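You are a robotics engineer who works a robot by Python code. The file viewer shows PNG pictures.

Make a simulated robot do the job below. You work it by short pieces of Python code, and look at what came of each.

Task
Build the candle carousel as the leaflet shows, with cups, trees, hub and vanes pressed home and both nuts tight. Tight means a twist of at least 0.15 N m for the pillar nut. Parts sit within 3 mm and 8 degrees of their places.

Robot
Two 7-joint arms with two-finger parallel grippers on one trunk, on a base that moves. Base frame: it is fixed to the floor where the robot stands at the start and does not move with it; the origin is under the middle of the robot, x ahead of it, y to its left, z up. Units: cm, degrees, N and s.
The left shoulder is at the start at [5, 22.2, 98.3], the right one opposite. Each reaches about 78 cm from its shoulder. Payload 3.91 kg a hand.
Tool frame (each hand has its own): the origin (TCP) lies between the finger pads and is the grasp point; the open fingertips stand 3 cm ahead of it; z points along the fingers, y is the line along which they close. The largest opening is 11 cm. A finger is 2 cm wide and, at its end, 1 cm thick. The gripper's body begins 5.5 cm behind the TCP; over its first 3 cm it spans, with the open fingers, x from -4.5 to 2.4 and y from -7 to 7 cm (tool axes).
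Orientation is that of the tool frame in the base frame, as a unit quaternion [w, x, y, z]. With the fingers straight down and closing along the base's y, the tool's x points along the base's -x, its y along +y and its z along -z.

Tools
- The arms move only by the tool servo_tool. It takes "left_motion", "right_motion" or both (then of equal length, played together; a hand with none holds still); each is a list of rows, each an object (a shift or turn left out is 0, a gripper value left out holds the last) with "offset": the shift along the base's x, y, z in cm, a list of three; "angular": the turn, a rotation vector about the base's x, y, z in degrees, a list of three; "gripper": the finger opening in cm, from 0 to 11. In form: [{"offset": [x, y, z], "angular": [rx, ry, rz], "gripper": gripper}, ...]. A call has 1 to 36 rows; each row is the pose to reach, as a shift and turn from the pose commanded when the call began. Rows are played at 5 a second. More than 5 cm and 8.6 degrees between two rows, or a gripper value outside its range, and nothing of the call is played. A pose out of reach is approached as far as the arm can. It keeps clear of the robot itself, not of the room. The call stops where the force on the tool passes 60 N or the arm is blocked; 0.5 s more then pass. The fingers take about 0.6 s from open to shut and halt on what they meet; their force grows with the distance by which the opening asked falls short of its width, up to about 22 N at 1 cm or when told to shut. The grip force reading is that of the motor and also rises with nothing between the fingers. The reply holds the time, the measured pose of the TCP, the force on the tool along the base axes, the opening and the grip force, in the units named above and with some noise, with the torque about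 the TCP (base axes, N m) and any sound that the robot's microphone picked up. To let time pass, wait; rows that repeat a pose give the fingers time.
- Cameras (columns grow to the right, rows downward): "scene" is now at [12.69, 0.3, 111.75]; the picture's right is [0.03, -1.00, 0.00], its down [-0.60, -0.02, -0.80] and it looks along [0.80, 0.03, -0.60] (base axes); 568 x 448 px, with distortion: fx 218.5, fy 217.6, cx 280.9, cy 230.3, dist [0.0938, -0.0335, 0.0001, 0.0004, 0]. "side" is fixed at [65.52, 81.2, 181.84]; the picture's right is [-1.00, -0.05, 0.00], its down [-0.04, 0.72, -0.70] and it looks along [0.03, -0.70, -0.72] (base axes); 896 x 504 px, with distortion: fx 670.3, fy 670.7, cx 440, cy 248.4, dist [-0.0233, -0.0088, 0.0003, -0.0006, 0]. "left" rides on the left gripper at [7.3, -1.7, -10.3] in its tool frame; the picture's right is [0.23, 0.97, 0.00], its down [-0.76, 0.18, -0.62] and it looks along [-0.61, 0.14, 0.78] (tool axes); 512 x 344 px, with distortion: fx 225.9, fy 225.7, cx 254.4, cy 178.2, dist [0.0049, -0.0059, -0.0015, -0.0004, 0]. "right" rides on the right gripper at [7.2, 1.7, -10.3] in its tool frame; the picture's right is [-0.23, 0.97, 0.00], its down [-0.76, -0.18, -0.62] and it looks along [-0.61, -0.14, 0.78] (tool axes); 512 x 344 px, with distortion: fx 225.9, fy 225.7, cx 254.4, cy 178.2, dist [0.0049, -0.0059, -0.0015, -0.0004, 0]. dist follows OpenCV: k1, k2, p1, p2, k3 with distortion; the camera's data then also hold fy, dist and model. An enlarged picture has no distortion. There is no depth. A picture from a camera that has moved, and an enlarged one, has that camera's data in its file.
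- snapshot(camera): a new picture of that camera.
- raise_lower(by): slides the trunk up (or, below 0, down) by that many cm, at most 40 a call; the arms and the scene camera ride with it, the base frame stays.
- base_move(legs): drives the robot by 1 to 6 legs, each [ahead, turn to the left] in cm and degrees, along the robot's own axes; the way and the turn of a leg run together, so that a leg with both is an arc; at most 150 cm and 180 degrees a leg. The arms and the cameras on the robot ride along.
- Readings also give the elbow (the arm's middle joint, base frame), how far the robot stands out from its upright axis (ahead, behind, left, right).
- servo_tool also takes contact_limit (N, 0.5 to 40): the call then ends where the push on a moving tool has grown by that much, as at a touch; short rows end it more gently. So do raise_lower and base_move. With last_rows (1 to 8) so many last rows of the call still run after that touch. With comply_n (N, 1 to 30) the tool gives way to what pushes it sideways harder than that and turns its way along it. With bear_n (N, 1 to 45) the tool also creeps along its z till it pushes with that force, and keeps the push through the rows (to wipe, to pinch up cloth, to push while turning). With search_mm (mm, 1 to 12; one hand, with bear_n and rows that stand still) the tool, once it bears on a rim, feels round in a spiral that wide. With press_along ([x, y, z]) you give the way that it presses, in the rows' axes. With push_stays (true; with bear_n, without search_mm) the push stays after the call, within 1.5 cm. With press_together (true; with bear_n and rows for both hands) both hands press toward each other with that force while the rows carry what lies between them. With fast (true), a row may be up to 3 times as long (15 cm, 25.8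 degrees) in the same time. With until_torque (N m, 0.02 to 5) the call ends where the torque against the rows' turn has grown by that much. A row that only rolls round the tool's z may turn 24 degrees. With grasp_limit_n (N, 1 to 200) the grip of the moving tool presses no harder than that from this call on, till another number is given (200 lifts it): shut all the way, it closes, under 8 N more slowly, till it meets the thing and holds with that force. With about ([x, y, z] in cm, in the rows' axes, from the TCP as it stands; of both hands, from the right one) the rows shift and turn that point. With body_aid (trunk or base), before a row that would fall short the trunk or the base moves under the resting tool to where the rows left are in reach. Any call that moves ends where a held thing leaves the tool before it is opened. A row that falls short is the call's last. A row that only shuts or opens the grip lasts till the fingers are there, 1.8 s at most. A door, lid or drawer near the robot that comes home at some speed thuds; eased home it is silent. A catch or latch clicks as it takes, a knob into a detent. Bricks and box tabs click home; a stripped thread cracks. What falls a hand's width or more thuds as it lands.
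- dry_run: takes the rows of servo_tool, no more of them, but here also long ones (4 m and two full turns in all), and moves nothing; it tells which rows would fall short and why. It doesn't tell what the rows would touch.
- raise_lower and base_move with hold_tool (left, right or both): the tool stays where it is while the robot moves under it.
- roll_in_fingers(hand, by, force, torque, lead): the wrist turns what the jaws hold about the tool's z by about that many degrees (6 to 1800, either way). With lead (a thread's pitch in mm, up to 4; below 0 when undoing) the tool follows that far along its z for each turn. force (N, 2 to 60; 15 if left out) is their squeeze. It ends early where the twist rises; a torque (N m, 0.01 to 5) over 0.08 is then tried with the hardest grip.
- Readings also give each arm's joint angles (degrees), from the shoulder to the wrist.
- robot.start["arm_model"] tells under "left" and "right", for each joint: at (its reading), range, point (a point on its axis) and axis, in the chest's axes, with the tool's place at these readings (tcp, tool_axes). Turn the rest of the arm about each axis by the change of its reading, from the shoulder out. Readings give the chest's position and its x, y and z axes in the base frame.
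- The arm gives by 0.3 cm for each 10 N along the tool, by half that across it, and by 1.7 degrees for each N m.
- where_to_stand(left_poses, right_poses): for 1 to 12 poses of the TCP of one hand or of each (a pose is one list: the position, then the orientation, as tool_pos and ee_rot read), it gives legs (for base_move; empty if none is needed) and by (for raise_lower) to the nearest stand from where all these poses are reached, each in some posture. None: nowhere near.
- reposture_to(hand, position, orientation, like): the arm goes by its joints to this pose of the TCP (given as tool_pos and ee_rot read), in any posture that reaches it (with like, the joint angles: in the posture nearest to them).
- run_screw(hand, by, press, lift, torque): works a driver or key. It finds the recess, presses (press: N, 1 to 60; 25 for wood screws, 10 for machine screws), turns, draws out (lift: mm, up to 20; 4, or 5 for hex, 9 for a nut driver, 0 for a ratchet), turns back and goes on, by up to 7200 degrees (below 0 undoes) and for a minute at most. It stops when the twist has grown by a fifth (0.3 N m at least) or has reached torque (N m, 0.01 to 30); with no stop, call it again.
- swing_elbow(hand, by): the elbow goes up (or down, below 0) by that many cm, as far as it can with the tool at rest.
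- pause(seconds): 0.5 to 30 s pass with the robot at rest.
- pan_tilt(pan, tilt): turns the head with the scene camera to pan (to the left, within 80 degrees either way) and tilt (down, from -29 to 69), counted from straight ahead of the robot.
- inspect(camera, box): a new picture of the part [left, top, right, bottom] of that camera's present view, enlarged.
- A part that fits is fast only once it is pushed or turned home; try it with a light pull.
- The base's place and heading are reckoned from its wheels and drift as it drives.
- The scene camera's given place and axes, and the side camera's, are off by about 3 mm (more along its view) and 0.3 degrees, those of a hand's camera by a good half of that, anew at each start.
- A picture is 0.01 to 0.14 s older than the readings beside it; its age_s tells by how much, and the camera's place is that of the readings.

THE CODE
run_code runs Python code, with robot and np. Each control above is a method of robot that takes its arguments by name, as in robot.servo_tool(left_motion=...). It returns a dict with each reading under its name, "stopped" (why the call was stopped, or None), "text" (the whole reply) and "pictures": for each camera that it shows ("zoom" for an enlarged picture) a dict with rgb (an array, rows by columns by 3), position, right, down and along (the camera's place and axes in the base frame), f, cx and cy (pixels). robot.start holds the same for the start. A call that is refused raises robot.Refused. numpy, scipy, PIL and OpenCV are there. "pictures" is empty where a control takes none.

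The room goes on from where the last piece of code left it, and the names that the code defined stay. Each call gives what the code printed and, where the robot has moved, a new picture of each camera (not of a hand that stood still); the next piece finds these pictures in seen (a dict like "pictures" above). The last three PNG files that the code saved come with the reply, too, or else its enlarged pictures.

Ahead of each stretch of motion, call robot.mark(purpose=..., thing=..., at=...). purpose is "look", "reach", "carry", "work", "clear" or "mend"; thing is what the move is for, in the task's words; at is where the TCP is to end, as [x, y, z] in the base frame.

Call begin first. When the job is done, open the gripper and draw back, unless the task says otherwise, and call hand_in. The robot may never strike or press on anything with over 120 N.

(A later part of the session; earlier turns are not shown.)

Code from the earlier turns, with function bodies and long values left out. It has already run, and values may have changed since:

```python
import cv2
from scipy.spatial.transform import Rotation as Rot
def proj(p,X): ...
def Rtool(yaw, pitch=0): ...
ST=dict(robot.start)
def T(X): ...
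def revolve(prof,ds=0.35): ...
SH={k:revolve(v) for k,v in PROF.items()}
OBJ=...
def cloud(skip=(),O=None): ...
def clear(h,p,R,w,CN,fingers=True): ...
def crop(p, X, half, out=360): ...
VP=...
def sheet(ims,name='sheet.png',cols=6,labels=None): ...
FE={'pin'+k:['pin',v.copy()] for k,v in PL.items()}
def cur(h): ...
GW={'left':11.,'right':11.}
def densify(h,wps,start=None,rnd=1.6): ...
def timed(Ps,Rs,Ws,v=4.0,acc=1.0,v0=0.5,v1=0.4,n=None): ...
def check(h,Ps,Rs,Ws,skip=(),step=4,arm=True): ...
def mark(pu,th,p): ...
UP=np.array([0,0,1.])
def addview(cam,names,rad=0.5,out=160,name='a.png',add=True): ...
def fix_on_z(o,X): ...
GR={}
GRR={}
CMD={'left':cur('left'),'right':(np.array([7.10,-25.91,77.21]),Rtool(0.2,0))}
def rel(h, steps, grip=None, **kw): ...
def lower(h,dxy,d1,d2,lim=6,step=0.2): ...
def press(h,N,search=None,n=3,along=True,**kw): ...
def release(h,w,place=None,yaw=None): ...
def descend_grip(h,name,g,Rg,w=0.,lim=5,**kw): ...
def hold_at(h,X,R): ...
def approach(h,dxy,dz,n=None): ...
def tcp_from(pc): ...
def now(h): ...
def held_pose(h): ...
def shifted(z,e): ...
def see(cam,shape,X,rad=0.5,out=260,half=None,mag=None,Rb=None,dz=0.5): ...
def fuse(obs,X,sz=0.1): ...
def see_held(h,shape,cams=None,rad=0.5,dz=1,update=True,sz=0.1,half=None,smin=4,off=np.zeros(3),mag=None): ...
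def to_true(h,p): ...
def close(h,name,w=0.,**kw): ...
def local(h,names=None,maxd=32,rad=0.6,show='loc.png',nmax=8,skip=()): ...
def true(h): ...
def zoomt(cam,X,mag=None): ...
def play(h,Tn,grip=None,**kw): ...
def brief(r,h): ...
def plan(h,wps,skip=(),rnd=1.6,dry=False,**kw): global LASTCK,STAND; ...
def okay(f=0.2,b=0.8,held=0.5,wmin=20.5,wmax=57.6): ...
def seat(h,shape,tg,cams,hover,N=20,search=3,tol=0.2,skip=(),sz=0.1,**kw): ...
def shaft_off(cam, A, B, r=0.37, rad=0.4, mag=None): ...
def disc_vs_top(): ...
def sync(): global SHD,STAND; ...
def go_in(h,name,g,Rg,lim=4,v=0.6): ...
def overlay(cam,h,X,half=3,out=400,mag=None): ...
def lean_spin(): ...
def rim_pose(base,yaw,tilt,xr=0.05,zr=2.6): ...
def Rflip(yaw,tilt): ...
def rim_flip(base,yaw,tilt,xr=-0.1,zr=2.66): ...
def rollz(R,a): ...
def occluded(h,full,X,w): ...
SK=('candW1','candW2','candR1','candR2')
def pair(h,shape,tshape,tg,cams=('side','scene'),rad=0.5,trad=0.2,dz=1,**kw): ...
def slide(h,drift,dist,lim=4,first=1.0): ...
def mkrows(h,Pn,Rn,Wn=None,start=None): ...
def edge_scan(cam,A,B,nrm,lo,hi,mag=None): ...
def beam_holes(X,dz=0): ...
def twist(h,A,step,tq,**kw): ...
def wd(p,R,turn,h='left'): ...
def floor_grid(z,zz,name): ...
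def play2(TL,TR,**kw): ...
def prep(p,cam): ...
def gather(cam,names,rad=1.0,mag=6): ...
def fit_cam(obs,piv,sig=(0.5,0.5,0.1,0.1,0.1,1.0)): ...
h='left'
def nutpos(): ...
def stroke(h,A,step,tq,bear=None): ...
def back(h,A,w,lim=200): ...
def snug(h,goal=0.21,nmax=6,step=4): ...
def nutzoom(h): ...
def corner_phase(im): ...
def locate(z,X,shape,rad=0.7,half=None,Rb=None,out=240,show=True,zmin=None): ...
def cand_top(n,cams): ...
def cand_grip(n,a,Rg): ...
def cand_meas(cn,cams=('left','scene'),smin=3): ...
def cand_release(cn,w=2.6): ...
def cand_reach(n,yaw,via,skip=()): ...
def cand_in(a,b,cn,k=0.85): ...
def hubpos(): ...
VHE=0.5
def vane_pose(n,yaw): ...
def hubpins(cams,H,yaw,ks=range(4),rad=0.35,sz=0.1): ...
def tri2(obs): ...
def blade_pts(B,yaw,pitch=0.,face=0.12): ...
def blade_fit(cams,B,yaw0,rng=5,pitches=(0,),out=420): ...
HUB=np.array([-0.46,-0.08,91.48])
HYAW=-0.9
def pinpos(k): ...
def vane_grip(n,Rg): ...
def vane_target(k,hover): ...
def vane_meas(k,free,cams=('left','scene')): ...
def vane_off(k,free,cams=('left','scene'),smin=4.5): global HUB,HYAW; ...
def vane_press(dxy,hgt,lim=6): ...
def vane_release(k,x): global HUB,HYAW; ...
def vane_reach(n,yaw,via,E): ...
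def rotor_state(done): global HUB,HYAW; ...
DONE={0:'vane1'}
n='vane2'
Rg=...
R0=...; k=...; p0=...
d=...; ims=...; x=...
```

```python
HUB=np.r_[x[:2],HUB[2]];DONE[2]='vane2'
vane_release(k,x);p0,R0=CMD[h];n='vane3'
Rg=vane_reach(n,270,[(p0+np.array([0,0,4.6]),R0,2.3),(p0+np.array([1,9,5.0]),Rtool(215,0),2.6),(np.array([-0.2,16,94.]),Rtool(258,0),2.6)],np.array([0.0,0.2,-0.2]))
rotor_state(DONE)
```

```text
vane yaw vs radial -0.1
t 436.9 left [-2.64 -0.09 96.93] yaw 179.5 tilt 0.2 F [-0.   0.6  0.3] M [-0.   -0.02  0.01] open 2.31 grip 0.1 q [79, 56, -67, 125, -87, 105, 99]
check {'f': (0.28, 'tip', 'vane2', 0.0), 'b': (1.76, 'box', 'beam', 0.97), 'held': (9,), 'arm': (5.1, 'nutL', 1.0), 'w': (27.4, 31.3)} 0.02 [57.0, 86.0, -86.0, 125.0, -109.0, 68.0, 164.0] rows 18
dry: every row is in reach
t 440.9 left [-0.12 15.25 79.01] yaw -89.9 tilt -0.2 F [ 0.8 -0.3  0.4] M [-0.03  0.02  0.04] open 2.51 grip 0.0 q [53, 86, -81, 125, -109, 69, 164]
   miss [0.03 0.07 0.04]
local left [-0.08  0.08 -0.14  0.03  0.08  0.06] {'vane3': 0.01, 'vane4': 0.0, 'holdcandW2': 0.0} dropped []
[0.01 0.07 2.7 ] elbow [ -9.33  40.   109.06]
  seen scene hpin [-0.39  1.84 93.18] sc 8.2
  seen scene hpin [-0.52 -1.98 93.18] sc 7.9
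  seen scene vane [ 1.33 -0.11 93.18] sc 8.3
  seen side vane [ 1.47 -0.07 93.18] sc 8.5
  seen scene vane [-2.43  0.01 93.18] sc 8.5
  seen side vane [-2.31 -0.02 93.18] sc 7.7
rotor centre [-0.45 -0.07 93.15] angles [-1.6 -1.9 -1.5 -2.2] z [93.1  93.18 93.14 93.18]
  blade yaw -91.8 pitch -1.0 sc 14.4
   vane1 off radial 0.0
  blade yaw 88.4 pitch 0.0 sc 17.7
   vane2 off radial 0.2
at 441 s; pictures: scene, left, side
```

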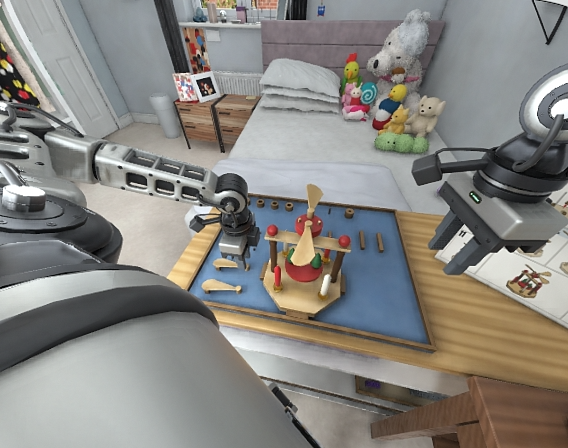

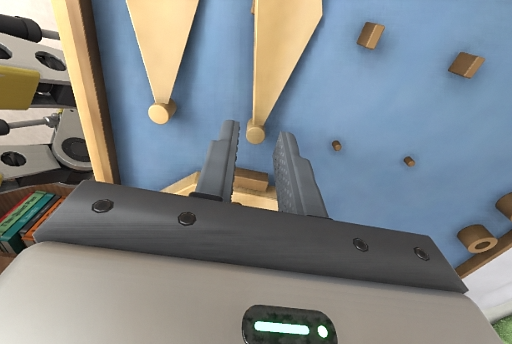

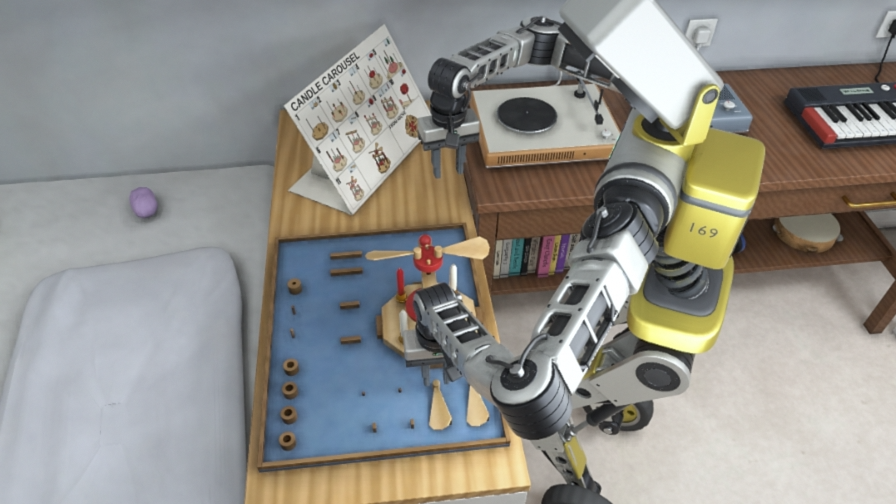

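```python
OFF=0.4
if vane_grip(n,Rg):
    k=3;pp,Rp,yaw=vane_target(k,0.8);E0=np.array([0.1,0.1,-0.15]);pp=pp-E0;p0,R0=CMD[h];print(yaw,GR[h])
    Tn=plan(h,[(p0+5*UP,R0),(np.array([0.3,15.5,92.]),Rtool(250,0)),(np.array([0.5,11,101.5]),Rtool(205,0)),(np.array([0,3,102.3]),Rtool(140,0)),(pp+np.array([0.,0.1,3.4]),Rp),(pp,Rp)],dry=True)
    print('final',clear(h,hold_at(h,pinpos(k),Rp),Rp,1.3,cloud(skip=(n,'hub'))),clear(h,hold_at(h,pinpos(k),Rp),Rp,2.3,cloud(skip=(n,'hub'))))
    if okay():
        mark('carry','vane',hold_at(h,pinpos(k),Rp));r=play(h,Tn);print(T(ST['left_elbow']))
        d,x,ims=vane_off(k,[1,3]);sheet(ims,'c.png');sheet([crop(zoomt(c,pinpos(k),m),pinpos(k)+UP,4.5,500)['rgb'] for c,m in [('left',2),('scene',6),('side',6)]],'a.png',3)
```

```text
seen left vane [-0.15 15.03 72.67] sc 7.9
check {'f': (3.44, 'finger', 'vane4', 1.0), 'b': (1.73, 'box', 'beam', 0.57), 'held': (9,), 'arm': (3.3, 'nutL', 1.0), 'w': (30.5, 31.7)} 0.0 [50.0, 84.0, -83.0, 122.0, -112.0, 65.0, 165.0] rows 6
t 442.4 left [-0.17 15.29 76.31] yaw -89.9 tilt -0.2 F [-0.1  0.5 -0.1] M [ 0.03 -0.   -0.01] open 2.51 grip 0.1 q [50, 84, -83, 122, -112, 66, 165]
   miss [-0.    0.13  0.04]
t 443.0 left [-0.16 15.27 76.31] yaw -89.9 tilt -0.2 F [-0.1  0.   0. ] M [ 0.04 -0.02 -0.01] open 1.29 grip 21.9 q [50, 84, -83, 122, -112, 66, 165]
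local left [-0.15  0.19 -0.04  0.01  0.   -0.03] {'vane4': 0.01} dropped []
   in tool [-0.51 -0.07  3.61]
local left [-0.15  0.19 -0.04  0.01  0.   -0.03] {'vane4': 0.01} dropped []
  seen left vane [ 0.07 15.05 72.67] sc 4.4
held [ 0.07 15.05 72.67] in tool [-0.49  0.15  3.61] was [-0.51  0.    3.61]
  blade yaw 0.6 pitch 0.0 sc 12.6
87.64174861386047 [-0.49  0.15  3.61]
check {'f': (0.98, 'tip', 'vane2', 1.0), 'b': (1.73, 'box', 'beam', 0.01), 'held': (1.0, 'hub', 1.0), 'arm': (3.3, 'nutL', 0.0), 'w': (27.9, 34.5)} 0.02 [76.0, 49.0, -60.0, 117.0, -89.0, 111.0, 5.0] rows 28
dry: every row is in reach
final ((0.73, 'tip', 'vane1'), (4, '', '')) ((0.67, 'tip', 'vane2'), (4, '', ''))
t 449.1 left [-0.42 -2.55 98.76] yaw 87.9 tilt -0.3 F [ 0.4  0.1 -1. ] M [-0.01 -0.02 -0.01] open 1.29 grip 22.0 q [74, 49, -58, 117, -90, 113, 5]
   miss [0.06 0.02 0.2 ]
[  0.54  24.1  106.77]
local left [ 0.11  0.   -0.09 -0.05 -0.05  0.21] {'cupFR': 0.04, 'cupFL': 0.03} dropped []
  seen left vane [-0.71 -1.89 95.07] sc 3.8
  seen left hpin [-0.85  2.32 93.18] sc 3.6
  seen left hpin [-0.46 -2.46 93.18] sc 2.3
  seen scene vane [-0.89 -2.04 95.07] sc 3.8
  seen scene hpin [-0.4   1.85 93.18] sc 7.6
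  seen scene hpin [-0.52 -1.97 93.18] sc 5.4
hub [-0.46 -0.06 -1.78] boss [-0.75 -1.97 95.03] pred [-0.68 -1.84 95.07] offset [-0.23  0.    1.85]
at 449 s; pictures: scene, left, side, b.png, c.png, a.png
```

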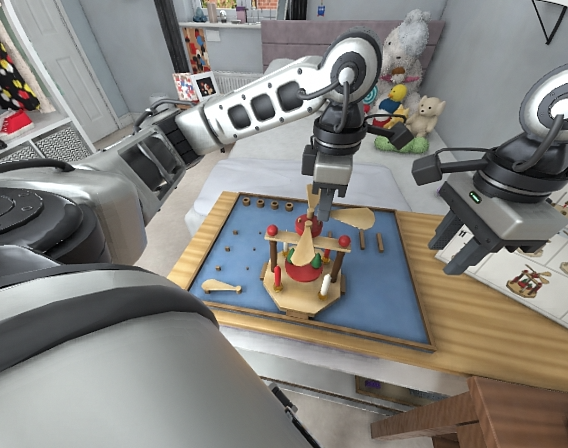

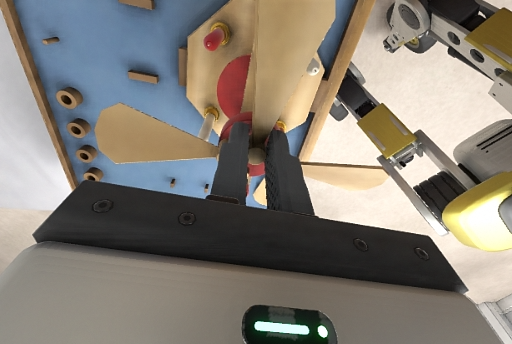

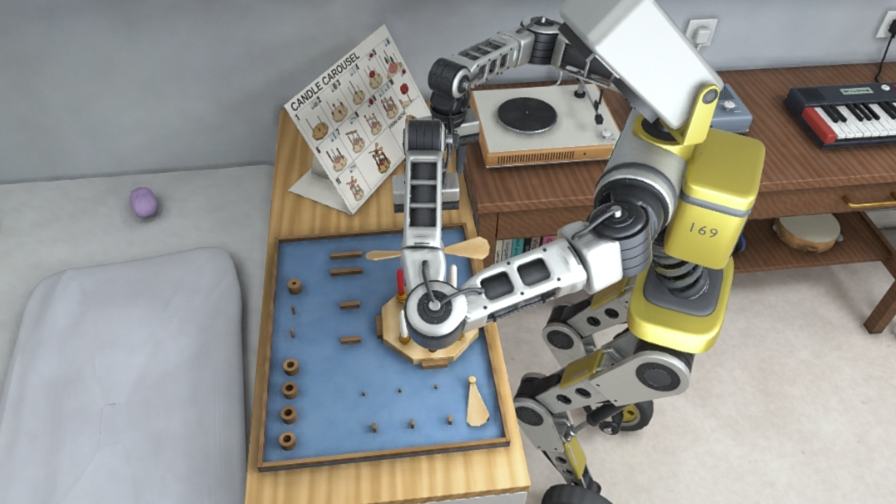

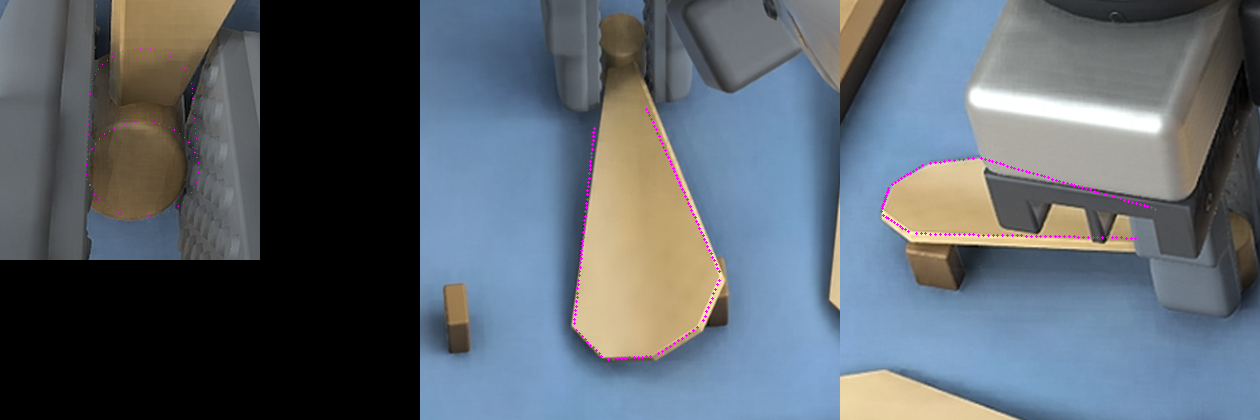

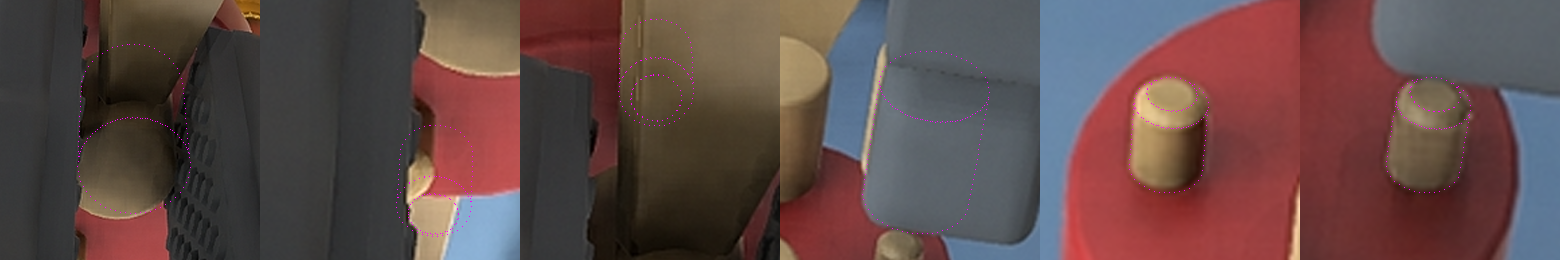

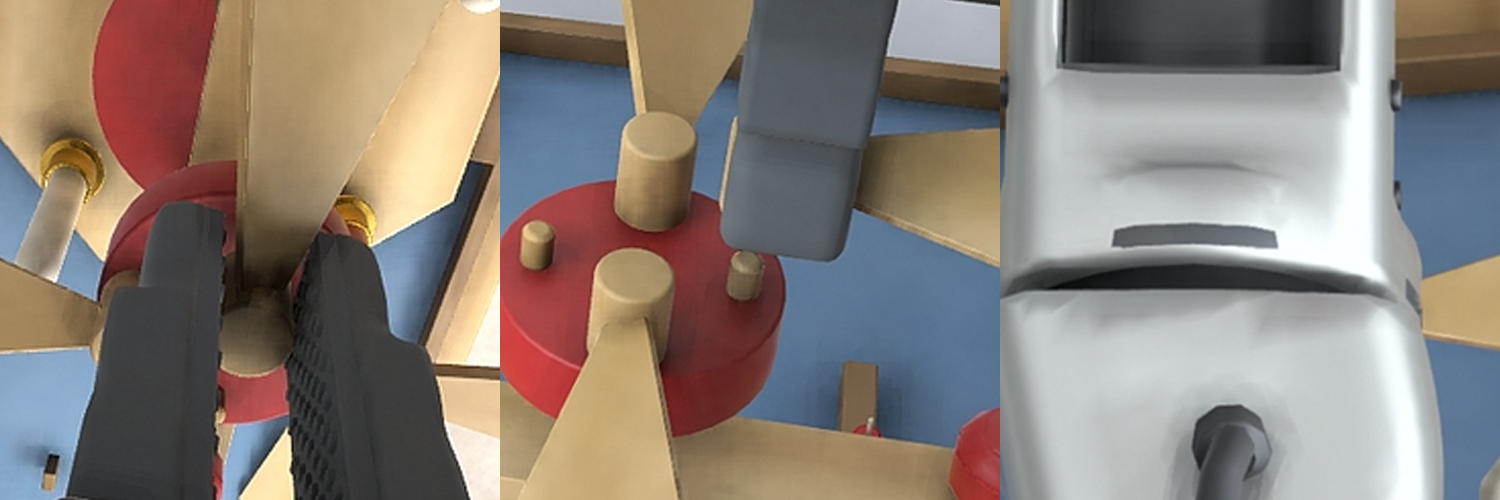

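```python
GR[h][1]=0
def circle_fit(cam,X,r,rad=0.4,mag=4,half=None,out=420,arc=None):
    c=crop(zoomt(cam,X,mag),X,half or r+rad+0.3,out);g_=cv2.GaussianBlur(c['rgb'].astype(np.float32),(0,0),1.3);an=np.radians(np.arange(0,360,3) if arc is None else arc);U=np.c_[np.cos(an),np.sin(an),0*an]
    sm=lambda X_:(lambda u:cv2.remap(g_,u[None,:,0].astype(np.float32),u[None,:,1].astype(np.float32),cv2.INTER_LINEAR)[0])(proj(c,X_));e=0.03 if r<1 else 0.05
    f=lambda d:np.sqrt(np.linalg.norm(sm(X+d+U*(r+e))-sm(X+d+U*(r-e)),axis=1)).mean()
    G=np.arange(-rad,rad+1e-6,0.02);S=np.array([[f(np.array([a,b,0])) for b in G] for a in G]);i,j=np.unravel_index(S.argmax(),S.shape);Xn=X+[G[i],G[j],0];im=c['rgb'].copy()
    for x_,y_ in np.round(proj(c,Xn+U*r)).astype(int): cv2.circle(im,(int(x_),int(y_)),1,(255,0,255),-1)
    print('  circle',cam,Xn.round(2),'sc %.1f vs %.1f'%(S.max(),np.median(S)));return Xn,im
def meas3():
    local(h,maxd=40,skip=SK,show=None);X,Rb=held_pose(h);print('pred boss',X);ims=[]
    Xb,im=circle_fit(h,X+1.86*UP,0.66,rad=0.3,mag=5);ims.append(im);p,R=true(h);print('  in tool',R.inv().apply(Xb-1.86*UP-p))
    Xh,im=circle_fit(h,HUB+1.7*UP,2.66,rad=0.4,mag=2.5,arc=np.r_[np.arange(-85,-25,2),np.arange(75,105,2)]);ims.append(im)
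    Xs,im=circle_fit('scene',HUB+1.7*UP,2.66,rad=0.3,mag=6);ims.append(im)
    return X,Xb-1.86*UP,Xh,ims
X,Xb,Xh,ims=meas3()
yw,pt,i2=blade_fit(['scene'],Xb,HYAW+180,rng=4,pitches=(-2,-1,0,1,2));ims+=i2
ims.append(overlay('scene',h,pinpos(3)+2*UP,2.5,420,6) if False else crop(zoomt('scene',pinpos(3)+2*UP,6),pinpos(3)+2*UP,2.2,420)['rgb'])
c=crop(zoomt('scene',pinpos(3)+2*UP,6),pinpos(3)+2*UP,2.2,420);im=c['rgb'].copy();p,R=true(h)
for q in np.vstack([Xb+np.c_[np.zeros(20),np.full(20,0.68),np.linspace(0,1.86,20)]]+[p+R.apply(np.c_[np.full(20,sx),np.full(20,yy),np.linspace(0.8,3,20)]) for sx in(-1,1) for yy in (0.68,1.8)]):
    x_,y_=np.round(proj(c,q)).astype(int);cv2.circle(im,(int(x_),int(y_)),1,(255,0,255),-1)
ims.append(im);sheet(ims,'a.png',3)
```

```text
local left [ 0.11  0.   -0.09 -0.05 -0.05  0.21] {'cupFR': 0.04, 'cupFL': 0.03} dropped []
pred boss [-0.53 -1.85 95.07]
  circle left [-0.55 -1.75 96.93] sc 5.1 vs 3.1
  in tool [-0.59  0.02  3.61]
  circle left [-0.57  0.09 93.18] sc 5.1 vs 3.4
  circle scene [-0.45 -0.07 93.18] sc 5.8 vs 3.0
  blade yaw 174.4 pitch 2.0 sc 6.2
at 449 s; pictures: a.png
```

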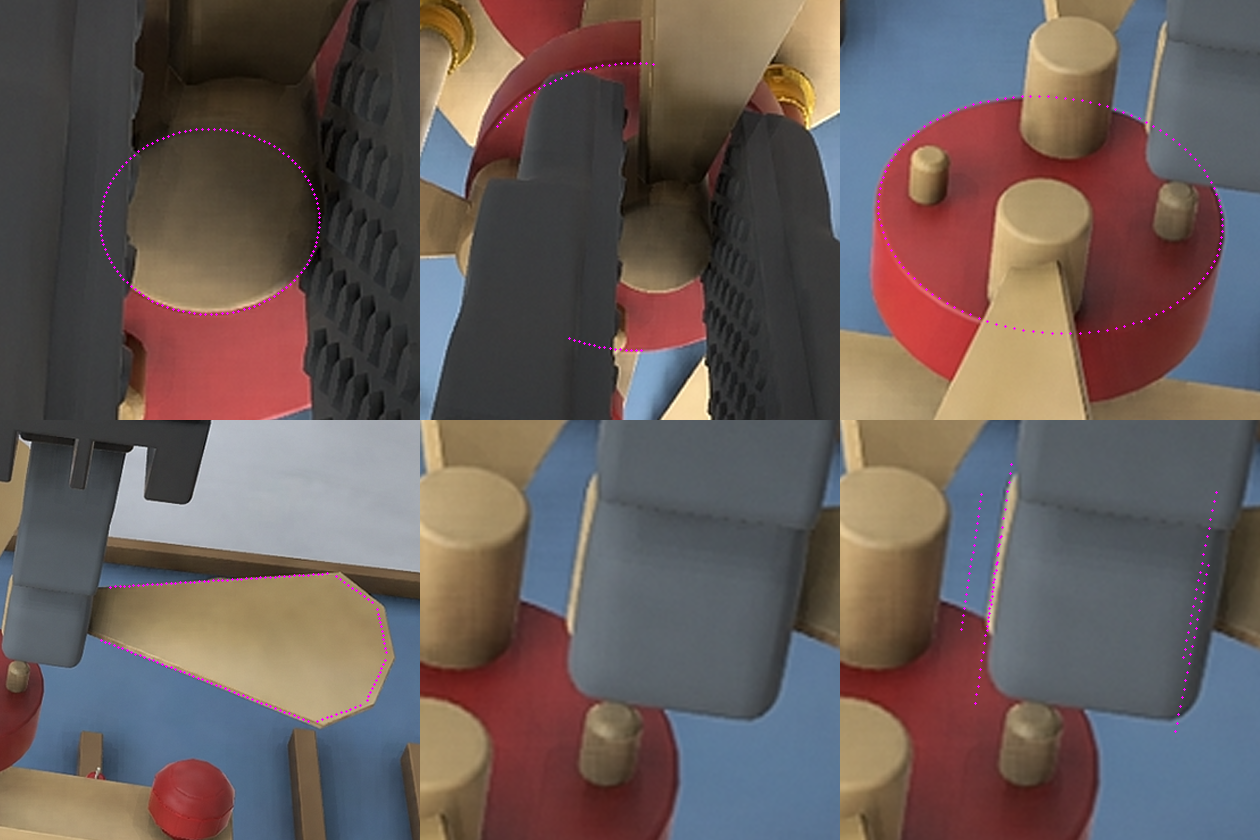

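```python
from scipy.optimize import minimize
def edge_cost(c,g_,X,tg,px=1.5):
    uv=proj(c,X);d=proj(c,X+0.05*tg/np.linalg.norm(tg,axis=1)[:,None])-uv;nr=np.c_[-d[:,1],d[:,0]];nr/=np.linalg.norm(nr,axis=1)[:,None]+1e-9
    sm=lambda u:cv2.remap(g_,u[None,:,0].astype(np.float32),u[None,:,1].astype(np.float32),cv2.INTER_LINEAR)[0]
    return np.sqrt(np.linalg.norm(sm(uv+px*nr)-sm(uv-px*nr),axis=1))
def dots(c,X,out=None):
    im=c['rgb'].copy()
    for x_,y_ in np.round(proj(c,X)).astype(int): cv2.circle(im,(int(x_),int(y_)),1,(255,0,255),-1)
    return im
def ring(C,r,a0,a1):
    an=np.radians(np.arange(a0,a1,2.));return C+r*np.c_[np.cos(an),np.sin(an),0*an],np.c_[-np.sin(an),np.cos(an),0*an]
def hand_on_rotor(vanes,arcs):
    items=[]
    for vn in vanes:
        B,yw=OBJ[vn];M=B+Rot.from_euler('z',yw,degrees=True).apply([0,5.5,1.2]);items.append((crop(zoomt(h,M,2.2),M,5.2,450),)+blade_pts(B,yw))
    c=crop(zoomt(h,HUB+UP,2.5),HUB+UP,3.4,450);rs=[ring(HUB+z_*UP,r_,a0,a1) for z_,r_,a0,a1 in arcs];items.append((c,np.vstack([a for a,b in rs]),np.vstack([b for a,b in rs])))
    gs=[cv2.GaussianBlur(c['rgb'].astype(np.float32),(0,0),1.2) for c,_,_ in items]
    f=lambda d:sum(edge_cost(c,g_,X+d,tg).mean() for (c,X,tg),g_ in zip(items,gs))
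    G=np.arange(-0.36,0.37,0.06);best=max(((f(np.array([a,b,z_])),a,b,z_) for a in G for b in G for z_ in G[::2]));s=minimize(lambda d:-f(d),np.array(best[1:]),method='Nelder-Mead',options=dict(xatol=0.005,initial_simplex=np.array(best[1:])+np.vstack([np.zeros(3),0.05*np.eye(3)])))
    print('  rotor seen shifted by',s.x.round(2),'sc %.1f vs %.1f'%(-s.fun,f(np.array([.5,.5,0]))));return s.x,[dots(c,X+s.x) for c,X,_ in items]
def held_blade(cam,B,yaw0,fixz=True):
    M=B+Rot.from_euler('z',yaw0,degrees=True).apply([0,5,1.2]);c=crop(zoomt(cam,M,6),M,5.6,450);g_=cv2.GaussianBlur(c['rgb'].astype(np.float32),(0,0),1.0)
    f=lambda x:edge_cost(c,g_,*blade_pts(B+[x[0],x[1],0],yaw0+x[2])).mean();G=np.arange(-0.4,0.41,0.05)
    best=max((f([a,b,y_]),a,b,y_) for a in G for b in G for y_ in np.arange(-4,4.1,0.5));print('  held blade',cam,(B+[best[1],best[2],0]).round(2),'yaw %.1f sc %.1f'%(yaw0+best[3],best[0]));return B+[best[1],best[2],0],yaw0+best[3],dots(c,blade_pts(B+[best[1],best[2],0],yaw0+best[3])[0])
s_,ims=hand_on_rotor(['vane1','vane2'],[(1.7,2.68,75,105),(0,2.68,-95,-20),(1.7,2.68,-60,-25)])
print('boss by hand cam',Xb-s_, 'pred',X-s_,'pin',pinpos(3))
b_,yw,im=held_blade('scene',X-s_,HYAW+180);ims.append(im);sheet(ims,'a.png',4)
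```

```text
rotor seen shifted by [-0.11  0.16  0.03] sc 19.7 vs 6.5
boss by hand cam [-0.44 -1.91 95.04] pred [-0.42 -2.01 95.04] pin [-0.51 -1.98 93.18]
  held blade scene [-0.32 -2.01 95.04] yaw 175.7 sc 6.6
at 449 s; pictures: a.png
```

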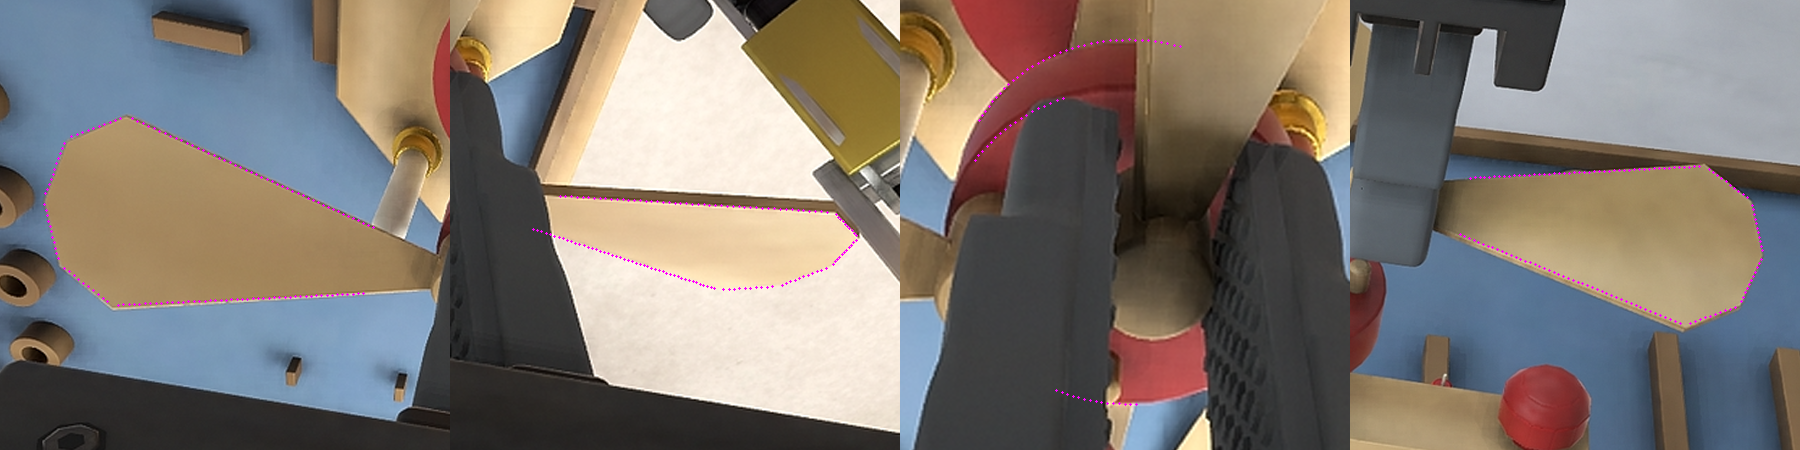

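```python
def sink_turn(dxy,dz,dyaw):
    p0,R0=CMD[h];t=np.array([0.45,0.85,1.]);Pn=np.array([p0+np.r_[np.array(dxy)*min(1,a*1.2),-dz*a] for a in t]);Rn=Rot.concatenate([Rot.from_euler('z',dyaw*min(1,a*1.2),degrees=True)*R0 for a in t])
    return play(h,(Pn,Rn,np.full(3,GW[h])),grip=False)
ARCS=[(1.7,2.68,75,105),(0,2.68,-95,-20),(1.7,2.68,-60,-25)]
def off3():
    local(h,maxd=40,skip=SK,show=None);X,Rb=held_pose(h);s_,ims=hand_on_rotor(['vane1','vane2'],ARCS);a=X-s_
    b_,yw,im=held_blade('scene',a,HYAW+180);a2=np.r_[a[0],(a[1]+b_[1])/2,a[2]];print('offset',a-pinpos(3),'scene',b_-pinpos(3),'yaw off %.1f'%(yw-HYAW-180));return a2-pinpos(3),ims+[im]
GRR[h]=Rot.from_euler('z',0,degrees=True)*true(h)[1].inv()*Rot.from_euler('z',176.4,degrees=True)
r=sink_turn([-0.08,0.01],0.72,1.8)
d,ims=off3()
if np.linalg.norm(d[:2])<0.11:
    r=vane_press(-d[:2]*0.6,d[2]);d,i2=off3();ims+=i2
sheet(ims,'a.png',4)
```

```text
t 450.1 left [-0.54 -2.53 97.91] yaw 89.2 tilt -0.2 F [-0.5  0.6 -0.5] M [-0.02  0.01  0.  ] open 1.29 grip 22.0 q [77, 51, -63, 118, -90, 108, 6]
   miss [0.02 0.03 0.07]
local left [-0.02  0.15  0.01  0.06  0.01  0.18] {'cupFR': 0.02, 'cupFL': 0.02} dropped []
  rotor seen shifted by [-0.08  0.16  0.02] sc 19.1 vs 5.9
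  held blade scene [-0.41 -1.93 94.26] yaw 176.7 sc 6.3
offset [0.   0.05 1.08] scene [0.1  0.05 1.08] yaw off -1.5
t 452.9 left [-0.7  -2.59 96.63] yaw 89.2 tilt -0.2 F [ 0.6 -0.5  0.8] M [-0.02 -0.04 -0.03] open 1.29 grip 22.0 q [82, 52, -72, 119, -89, 102, 6]
   >> heard: snap | stopped in row 11 (left hand): the force on the tool changed by as much as was asked; the commanded pose now lies on the row's line, as far along as the tool got
   miss [-0.14  0.    0.44]
local left [ 0.02  0.03 -0.07 -0.03  0.    0.22] {'cupFR': 0.03, 'cupFL': 0.03} dropped []
  rotor seen shifted by [-0.17  0.17 -0.01] sc 18.6 vs 6.8
  held blade scene [-0.5  -1.98 93.  ] yaw 177.2 sc 6.7
offset [ 0.01  0.   -0.18] scene [ 0.01  0.   -0.18] yaw off -1.0
at 453 s; pictures: scene, left, side, a.png
```

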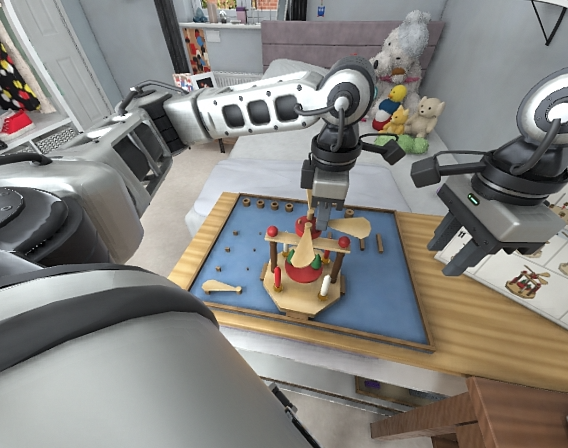

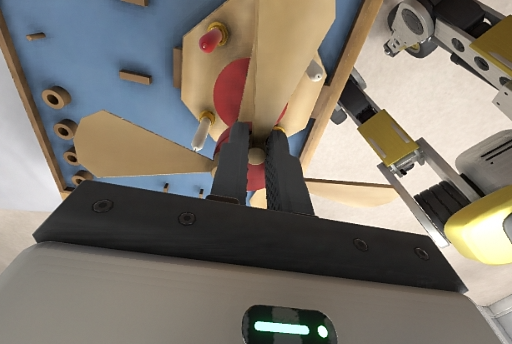

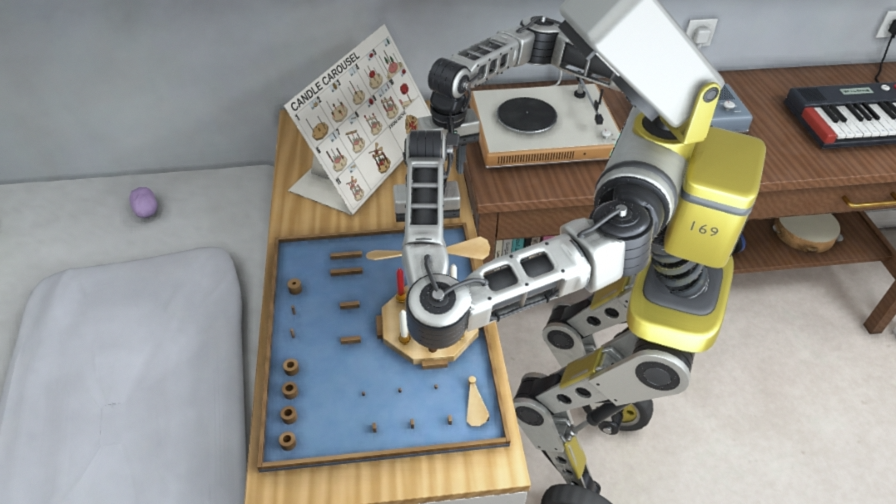

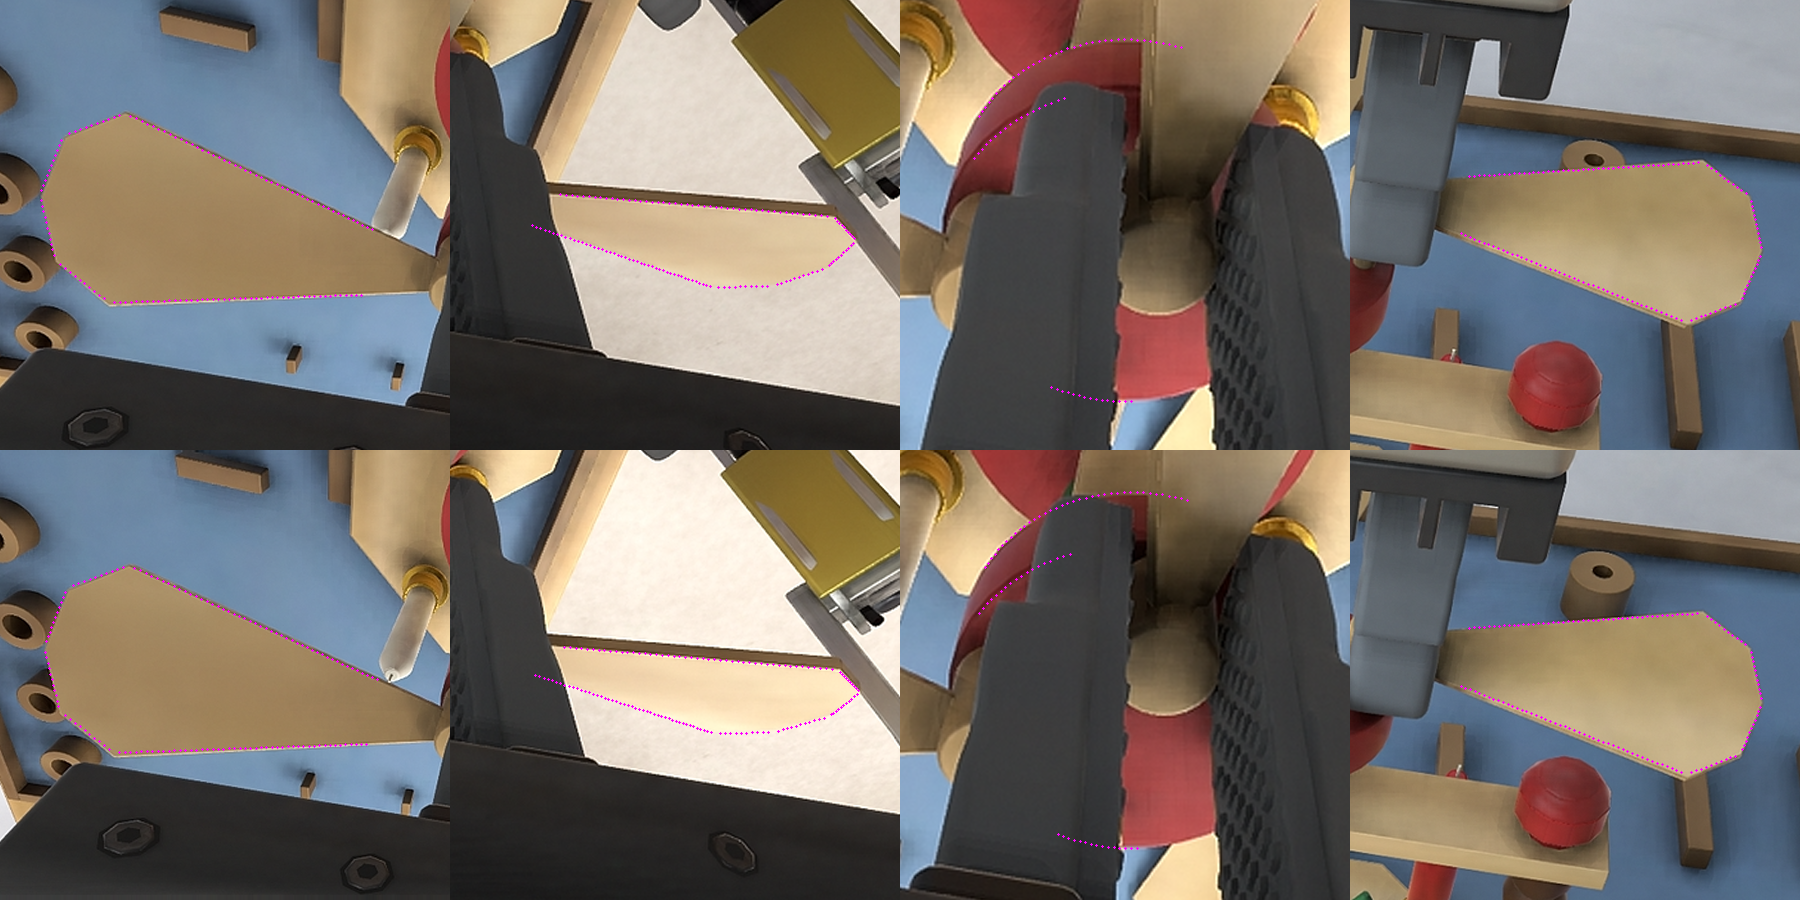

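```python
DONE[3]='vane3'
vane_release(3,np.r_[HUB[:2],HYAW]);p0,R0=CMD[h];n='vane4';OFF=0.42
g=OBJ[n][0]+np.array([0,OFF,VHE+3]);Rg=Rtool(90,0);E=np.array([0.2,0.1,-0.2])
Tn=plan(h,[(p0+np.array([0,0,4.8]),R0,2.3),(np.array([-3,9,101.8]),Rg,2.6),(np.array([-5.6,17.8,96.]),Rg,2.6),(np.array([-5.9,18,88.]),Rg,2.6),(g-E+np.array([0,0.5,5.5]),Rg,2.6),(g-E+2.6*UP,Rg,2.6)],skip=(n,),dry=True)
if okay():
    mark('reach','vane',g);r=play(h,Tn);local(h,maxd=40,skip=SK,show=None);print(true(h)[0]-g,'elbow',T(ST['left_elbow']))
    rotor_state(DONE)
```

```text
vane yaw vs radial -0.5
t 453.4 left [-0.6  -2.4  96.67] yaw 89.2 tilt -0.2 F [0.2 0.5 0.7] M [-0.06 -0.01  0.  ] open 2.33 grip 0.0 q [82, 53, -72, 119, -89, 102, 6]
check {'f': (0.27, 'tip', 'vane3', 0.0), 'b': (2.05, 'cam', 'beam', 1.0), 'held': (9,), 'arm': (7.1, 'nutL', 1.0), 'w': (22.0, 33.8)} 0.0 [59.0, 90.0, -96.0, 138.0, -119.0, 67.0, -4.0] rows 14
dry: every row is in reach
t 456.7 left [-7.09 15.43 79.  ] yaw 90.1 tilt -0.2 F [0.3 0.4 0.3] M [-0.03  0.   -0.03] open 2.53 grip 0.0 q [62, 90, -98, 138, -119, 67, -4]
   miss [0.1  0.05 0.03]
local left [ 0.19  0.05 -0.    0.01 -0.02  0.  ] {'vane4': 0.01} dropped []
[-0.06  0.09  2.8 ] elbow [-10.62  41.36 110.39]
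  seen scene hpin [-0.5   1.78 93.18] sc 7.9
  seen scene vane [ 1.24 -0.17 93.18] sc 8.2
  seen side vane [ 1.36 -0.13 93.18] sc 8.5
  seen scene vane [-2.57 -0.05 93.18] sc 8.5
  seen side vane [-2.42 -0.07 93.18] sc 7.8
  seen scene vane [-0.72 -2.   93.18] sc 8.3
  seen side vane [-0.59 -1.97 93.18] sc 7.3
rotor centre [-0.55 -0.13 93.13] angles [-1.6 -1.6 -1.4 -1.8] z [93.11 93.18 93.12 93.11]
  blade yaw -91.6 pitch 0.0 sc 13.9
   vane1 off radial 0.0
  blade yaw 88.4 pitch 0.0 sc 17.6
   vane2 off radial 0.0
  blade yaw 178.0 pitch -1.0 sc 15.5
   vane3 off radial -0.4
at 457 s; pictures: scene, left, side
```

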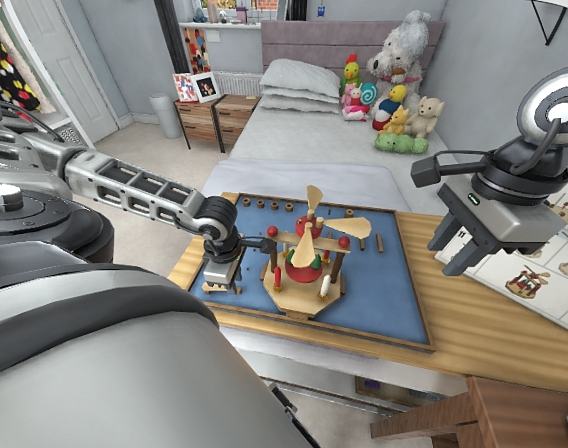

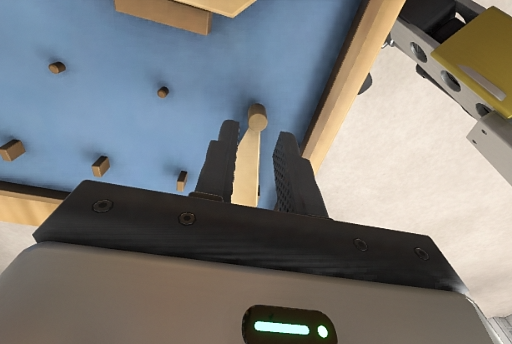

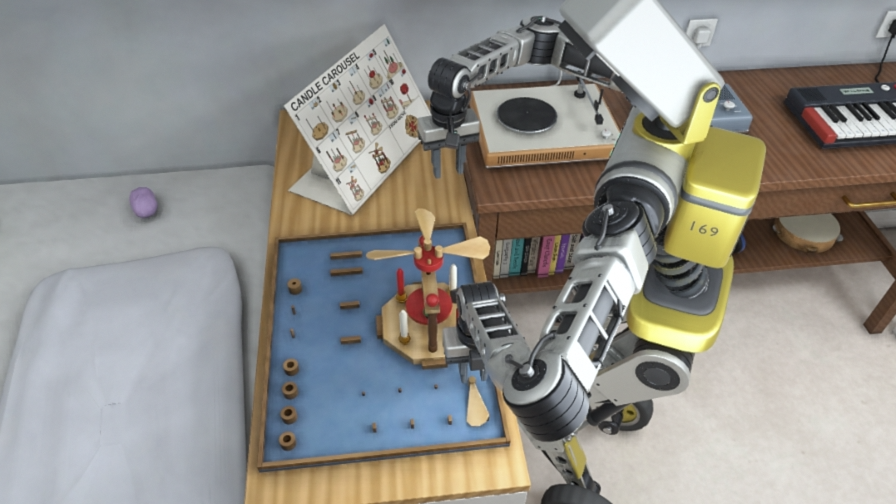

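```python
def vane_grip(n,Rg):
    g=OBJ[n][0]+np.array([0,OFF,VHE+3]);FE_n=FE[n]
    if not descend_grip(h,n,g,Rg,lim=3): return False
    FE[n]=FE_n;local(h,maxd=40,skip=SK,show=None);FE.pop(n);p,R=true(h);GR[h]=R.inv().apply(OBJ[n][0]-p);print('in tool',GR[h]);GR[h][1]=0
    yw,pt,i2=blade_fit(['side','scene'],OBJ[n][0],OBJ[n][1],rng=4,pitches=(-3,-2,-1,0,1,2,3));GRR[h]=R.inv()*Rot.from_euler('z',yw,degrees=True);sheet(i2,'b.png')
    return 1.1<ST[h+'_opening']<1.5 and abs(pt)<2.5
if vane_grip(n,Rg):
    k=1;pp,Rp,yaw=vane_target(k,0.8);E0=np.array([0.1,0.0,-0.1]);pp=pp-E0;p0,R0=CMD[h];print(yaw,GR[h])
    Tn=plan(h,[(p0+4*UP,R0),(np.array([-5.9,17.8,87.]),R0),(np.array([-5.3,16.5,96.]),R0),(np.array([-2,8,101.3]),Rp),(pp+np.array([0.,0.3,2.8]),Rp),(pp,Rp)],dry=True)
    print('final',clear(h,hold_at(h,pinpos(k),Rp),Rp,1.3,cloud(skip=(n,'hub'))),clear(h,hold_at(h,pinpos(k),Rp),Rp,2.3,cloud(skip=(n,'hub'))))
    if okay():
        mark('carry','vane',hold_at(h,pinpos(k),Rp));r=play(h,Tn);print(T(ST['left_elbow']))
        d,x,ims=vane_off(k,[1]);sheet(ims,'c.png');sheet([crop(zoomt(c,pinpos(k),m),pinpos(k)+UP,4.5,500)['rgb'] for c,m in [('left',2),('scene',6),('side',6)]],'a.png',3)
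```

```text
check {'f': (1.71, 'tip', 'rim', 0.8), 'b': (1.56, 'cam', 'candR1', 1.0), 'held': (9,), 'arm': (5.5, 'nutL', 1.0), 'w': (24.6, 26.3)} 0.01 [59.0, 87.0, -101.0, 135.0, -123.0, 63.0, -2.0] rows 6
t 458.3 left [-6.94 15.34 76.04] yaw 90.1 tilt -0.2 F [-0.4 -0.4 -0.2] M [ 0.04 -0.03  0.03] open 2.53 grip 0.1 q [58, 87, -100, 135, -123, 63, -2]
   miss [ 0.19  0.05 -0.12]
t 458.9 left [-6.9  15.33 76.02] yaw 90.1 tilt -0.2 F [1.  0.  0.1] M [-0.04 -0.02  0.05] open 1.34 grip 22.5 q [58, 87, -100, 135, -124, 63, -2]
local left [0. 0. 0. 0. 0. 0.] {} dropped []
   in tool [ 0.4  -0.22  3.69]
local left [ 0.29 -0.07 -0.07 -0.   -0.02  0.  ] {'vane4': 0.01} dropped []
in tool [0.33 0.07 3.62]
  blade yaw -1.4 pitch 0.0 sc 14.4
89.84333149152611 [0.33 0.   3.62]
check {'f': (0.72, 'tip', 'vane2', 1.0), 'b': (1.56, 'cam', 'candR1', 0.0), 'held': (0.88, 'hub', 1.0), 'arm': (5.5, 'nutL', 0.0), 'w': (22.1, 31.4)} 0.0 [84.0, 62.0, -70.0, 123.0, -84.0, 104.0, 3.0] rows 13
dry: every row is in reach
final ((0.57, 'tip', 'vane2'), (4, '', '')) ((0.5, 'tip', 'vane2'), (4, '', ''))
t 461.9 left [-0.56  2.21 98.64] yaw 90.1 tilt -0.2 F [ 0.9 -0.1  0.6] M [0.   0.03 0.01] open 1.34 grip 22.0 q [84, 62, -70, 123, -84, 104, 3]
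   miss [0.04 0.09 0.12]
[ -1.07  29.96 110.67]
local left [0. 0. 0. 0. 0. 0.] {} dropped []
  seen left vane [-0.72  1.82 95.16] sc 4.5
  seen left hpin [-0.68  1.85 93.18] sc 3.1
  seen scene vane [-0.17  1.75 95.16] sc 3.2
  seen scene hpin [-0.49  1.77 93.18] sc 5.0
hub [-0.55 -0.14 -1.95] boss [-0.72  1.83 95.16] pred [-0.69  1.91 95.16] offset [-0.23  0.05  1.98]
at 462 s; pictures: scene, left, side, b.png, c.png, a.png
```

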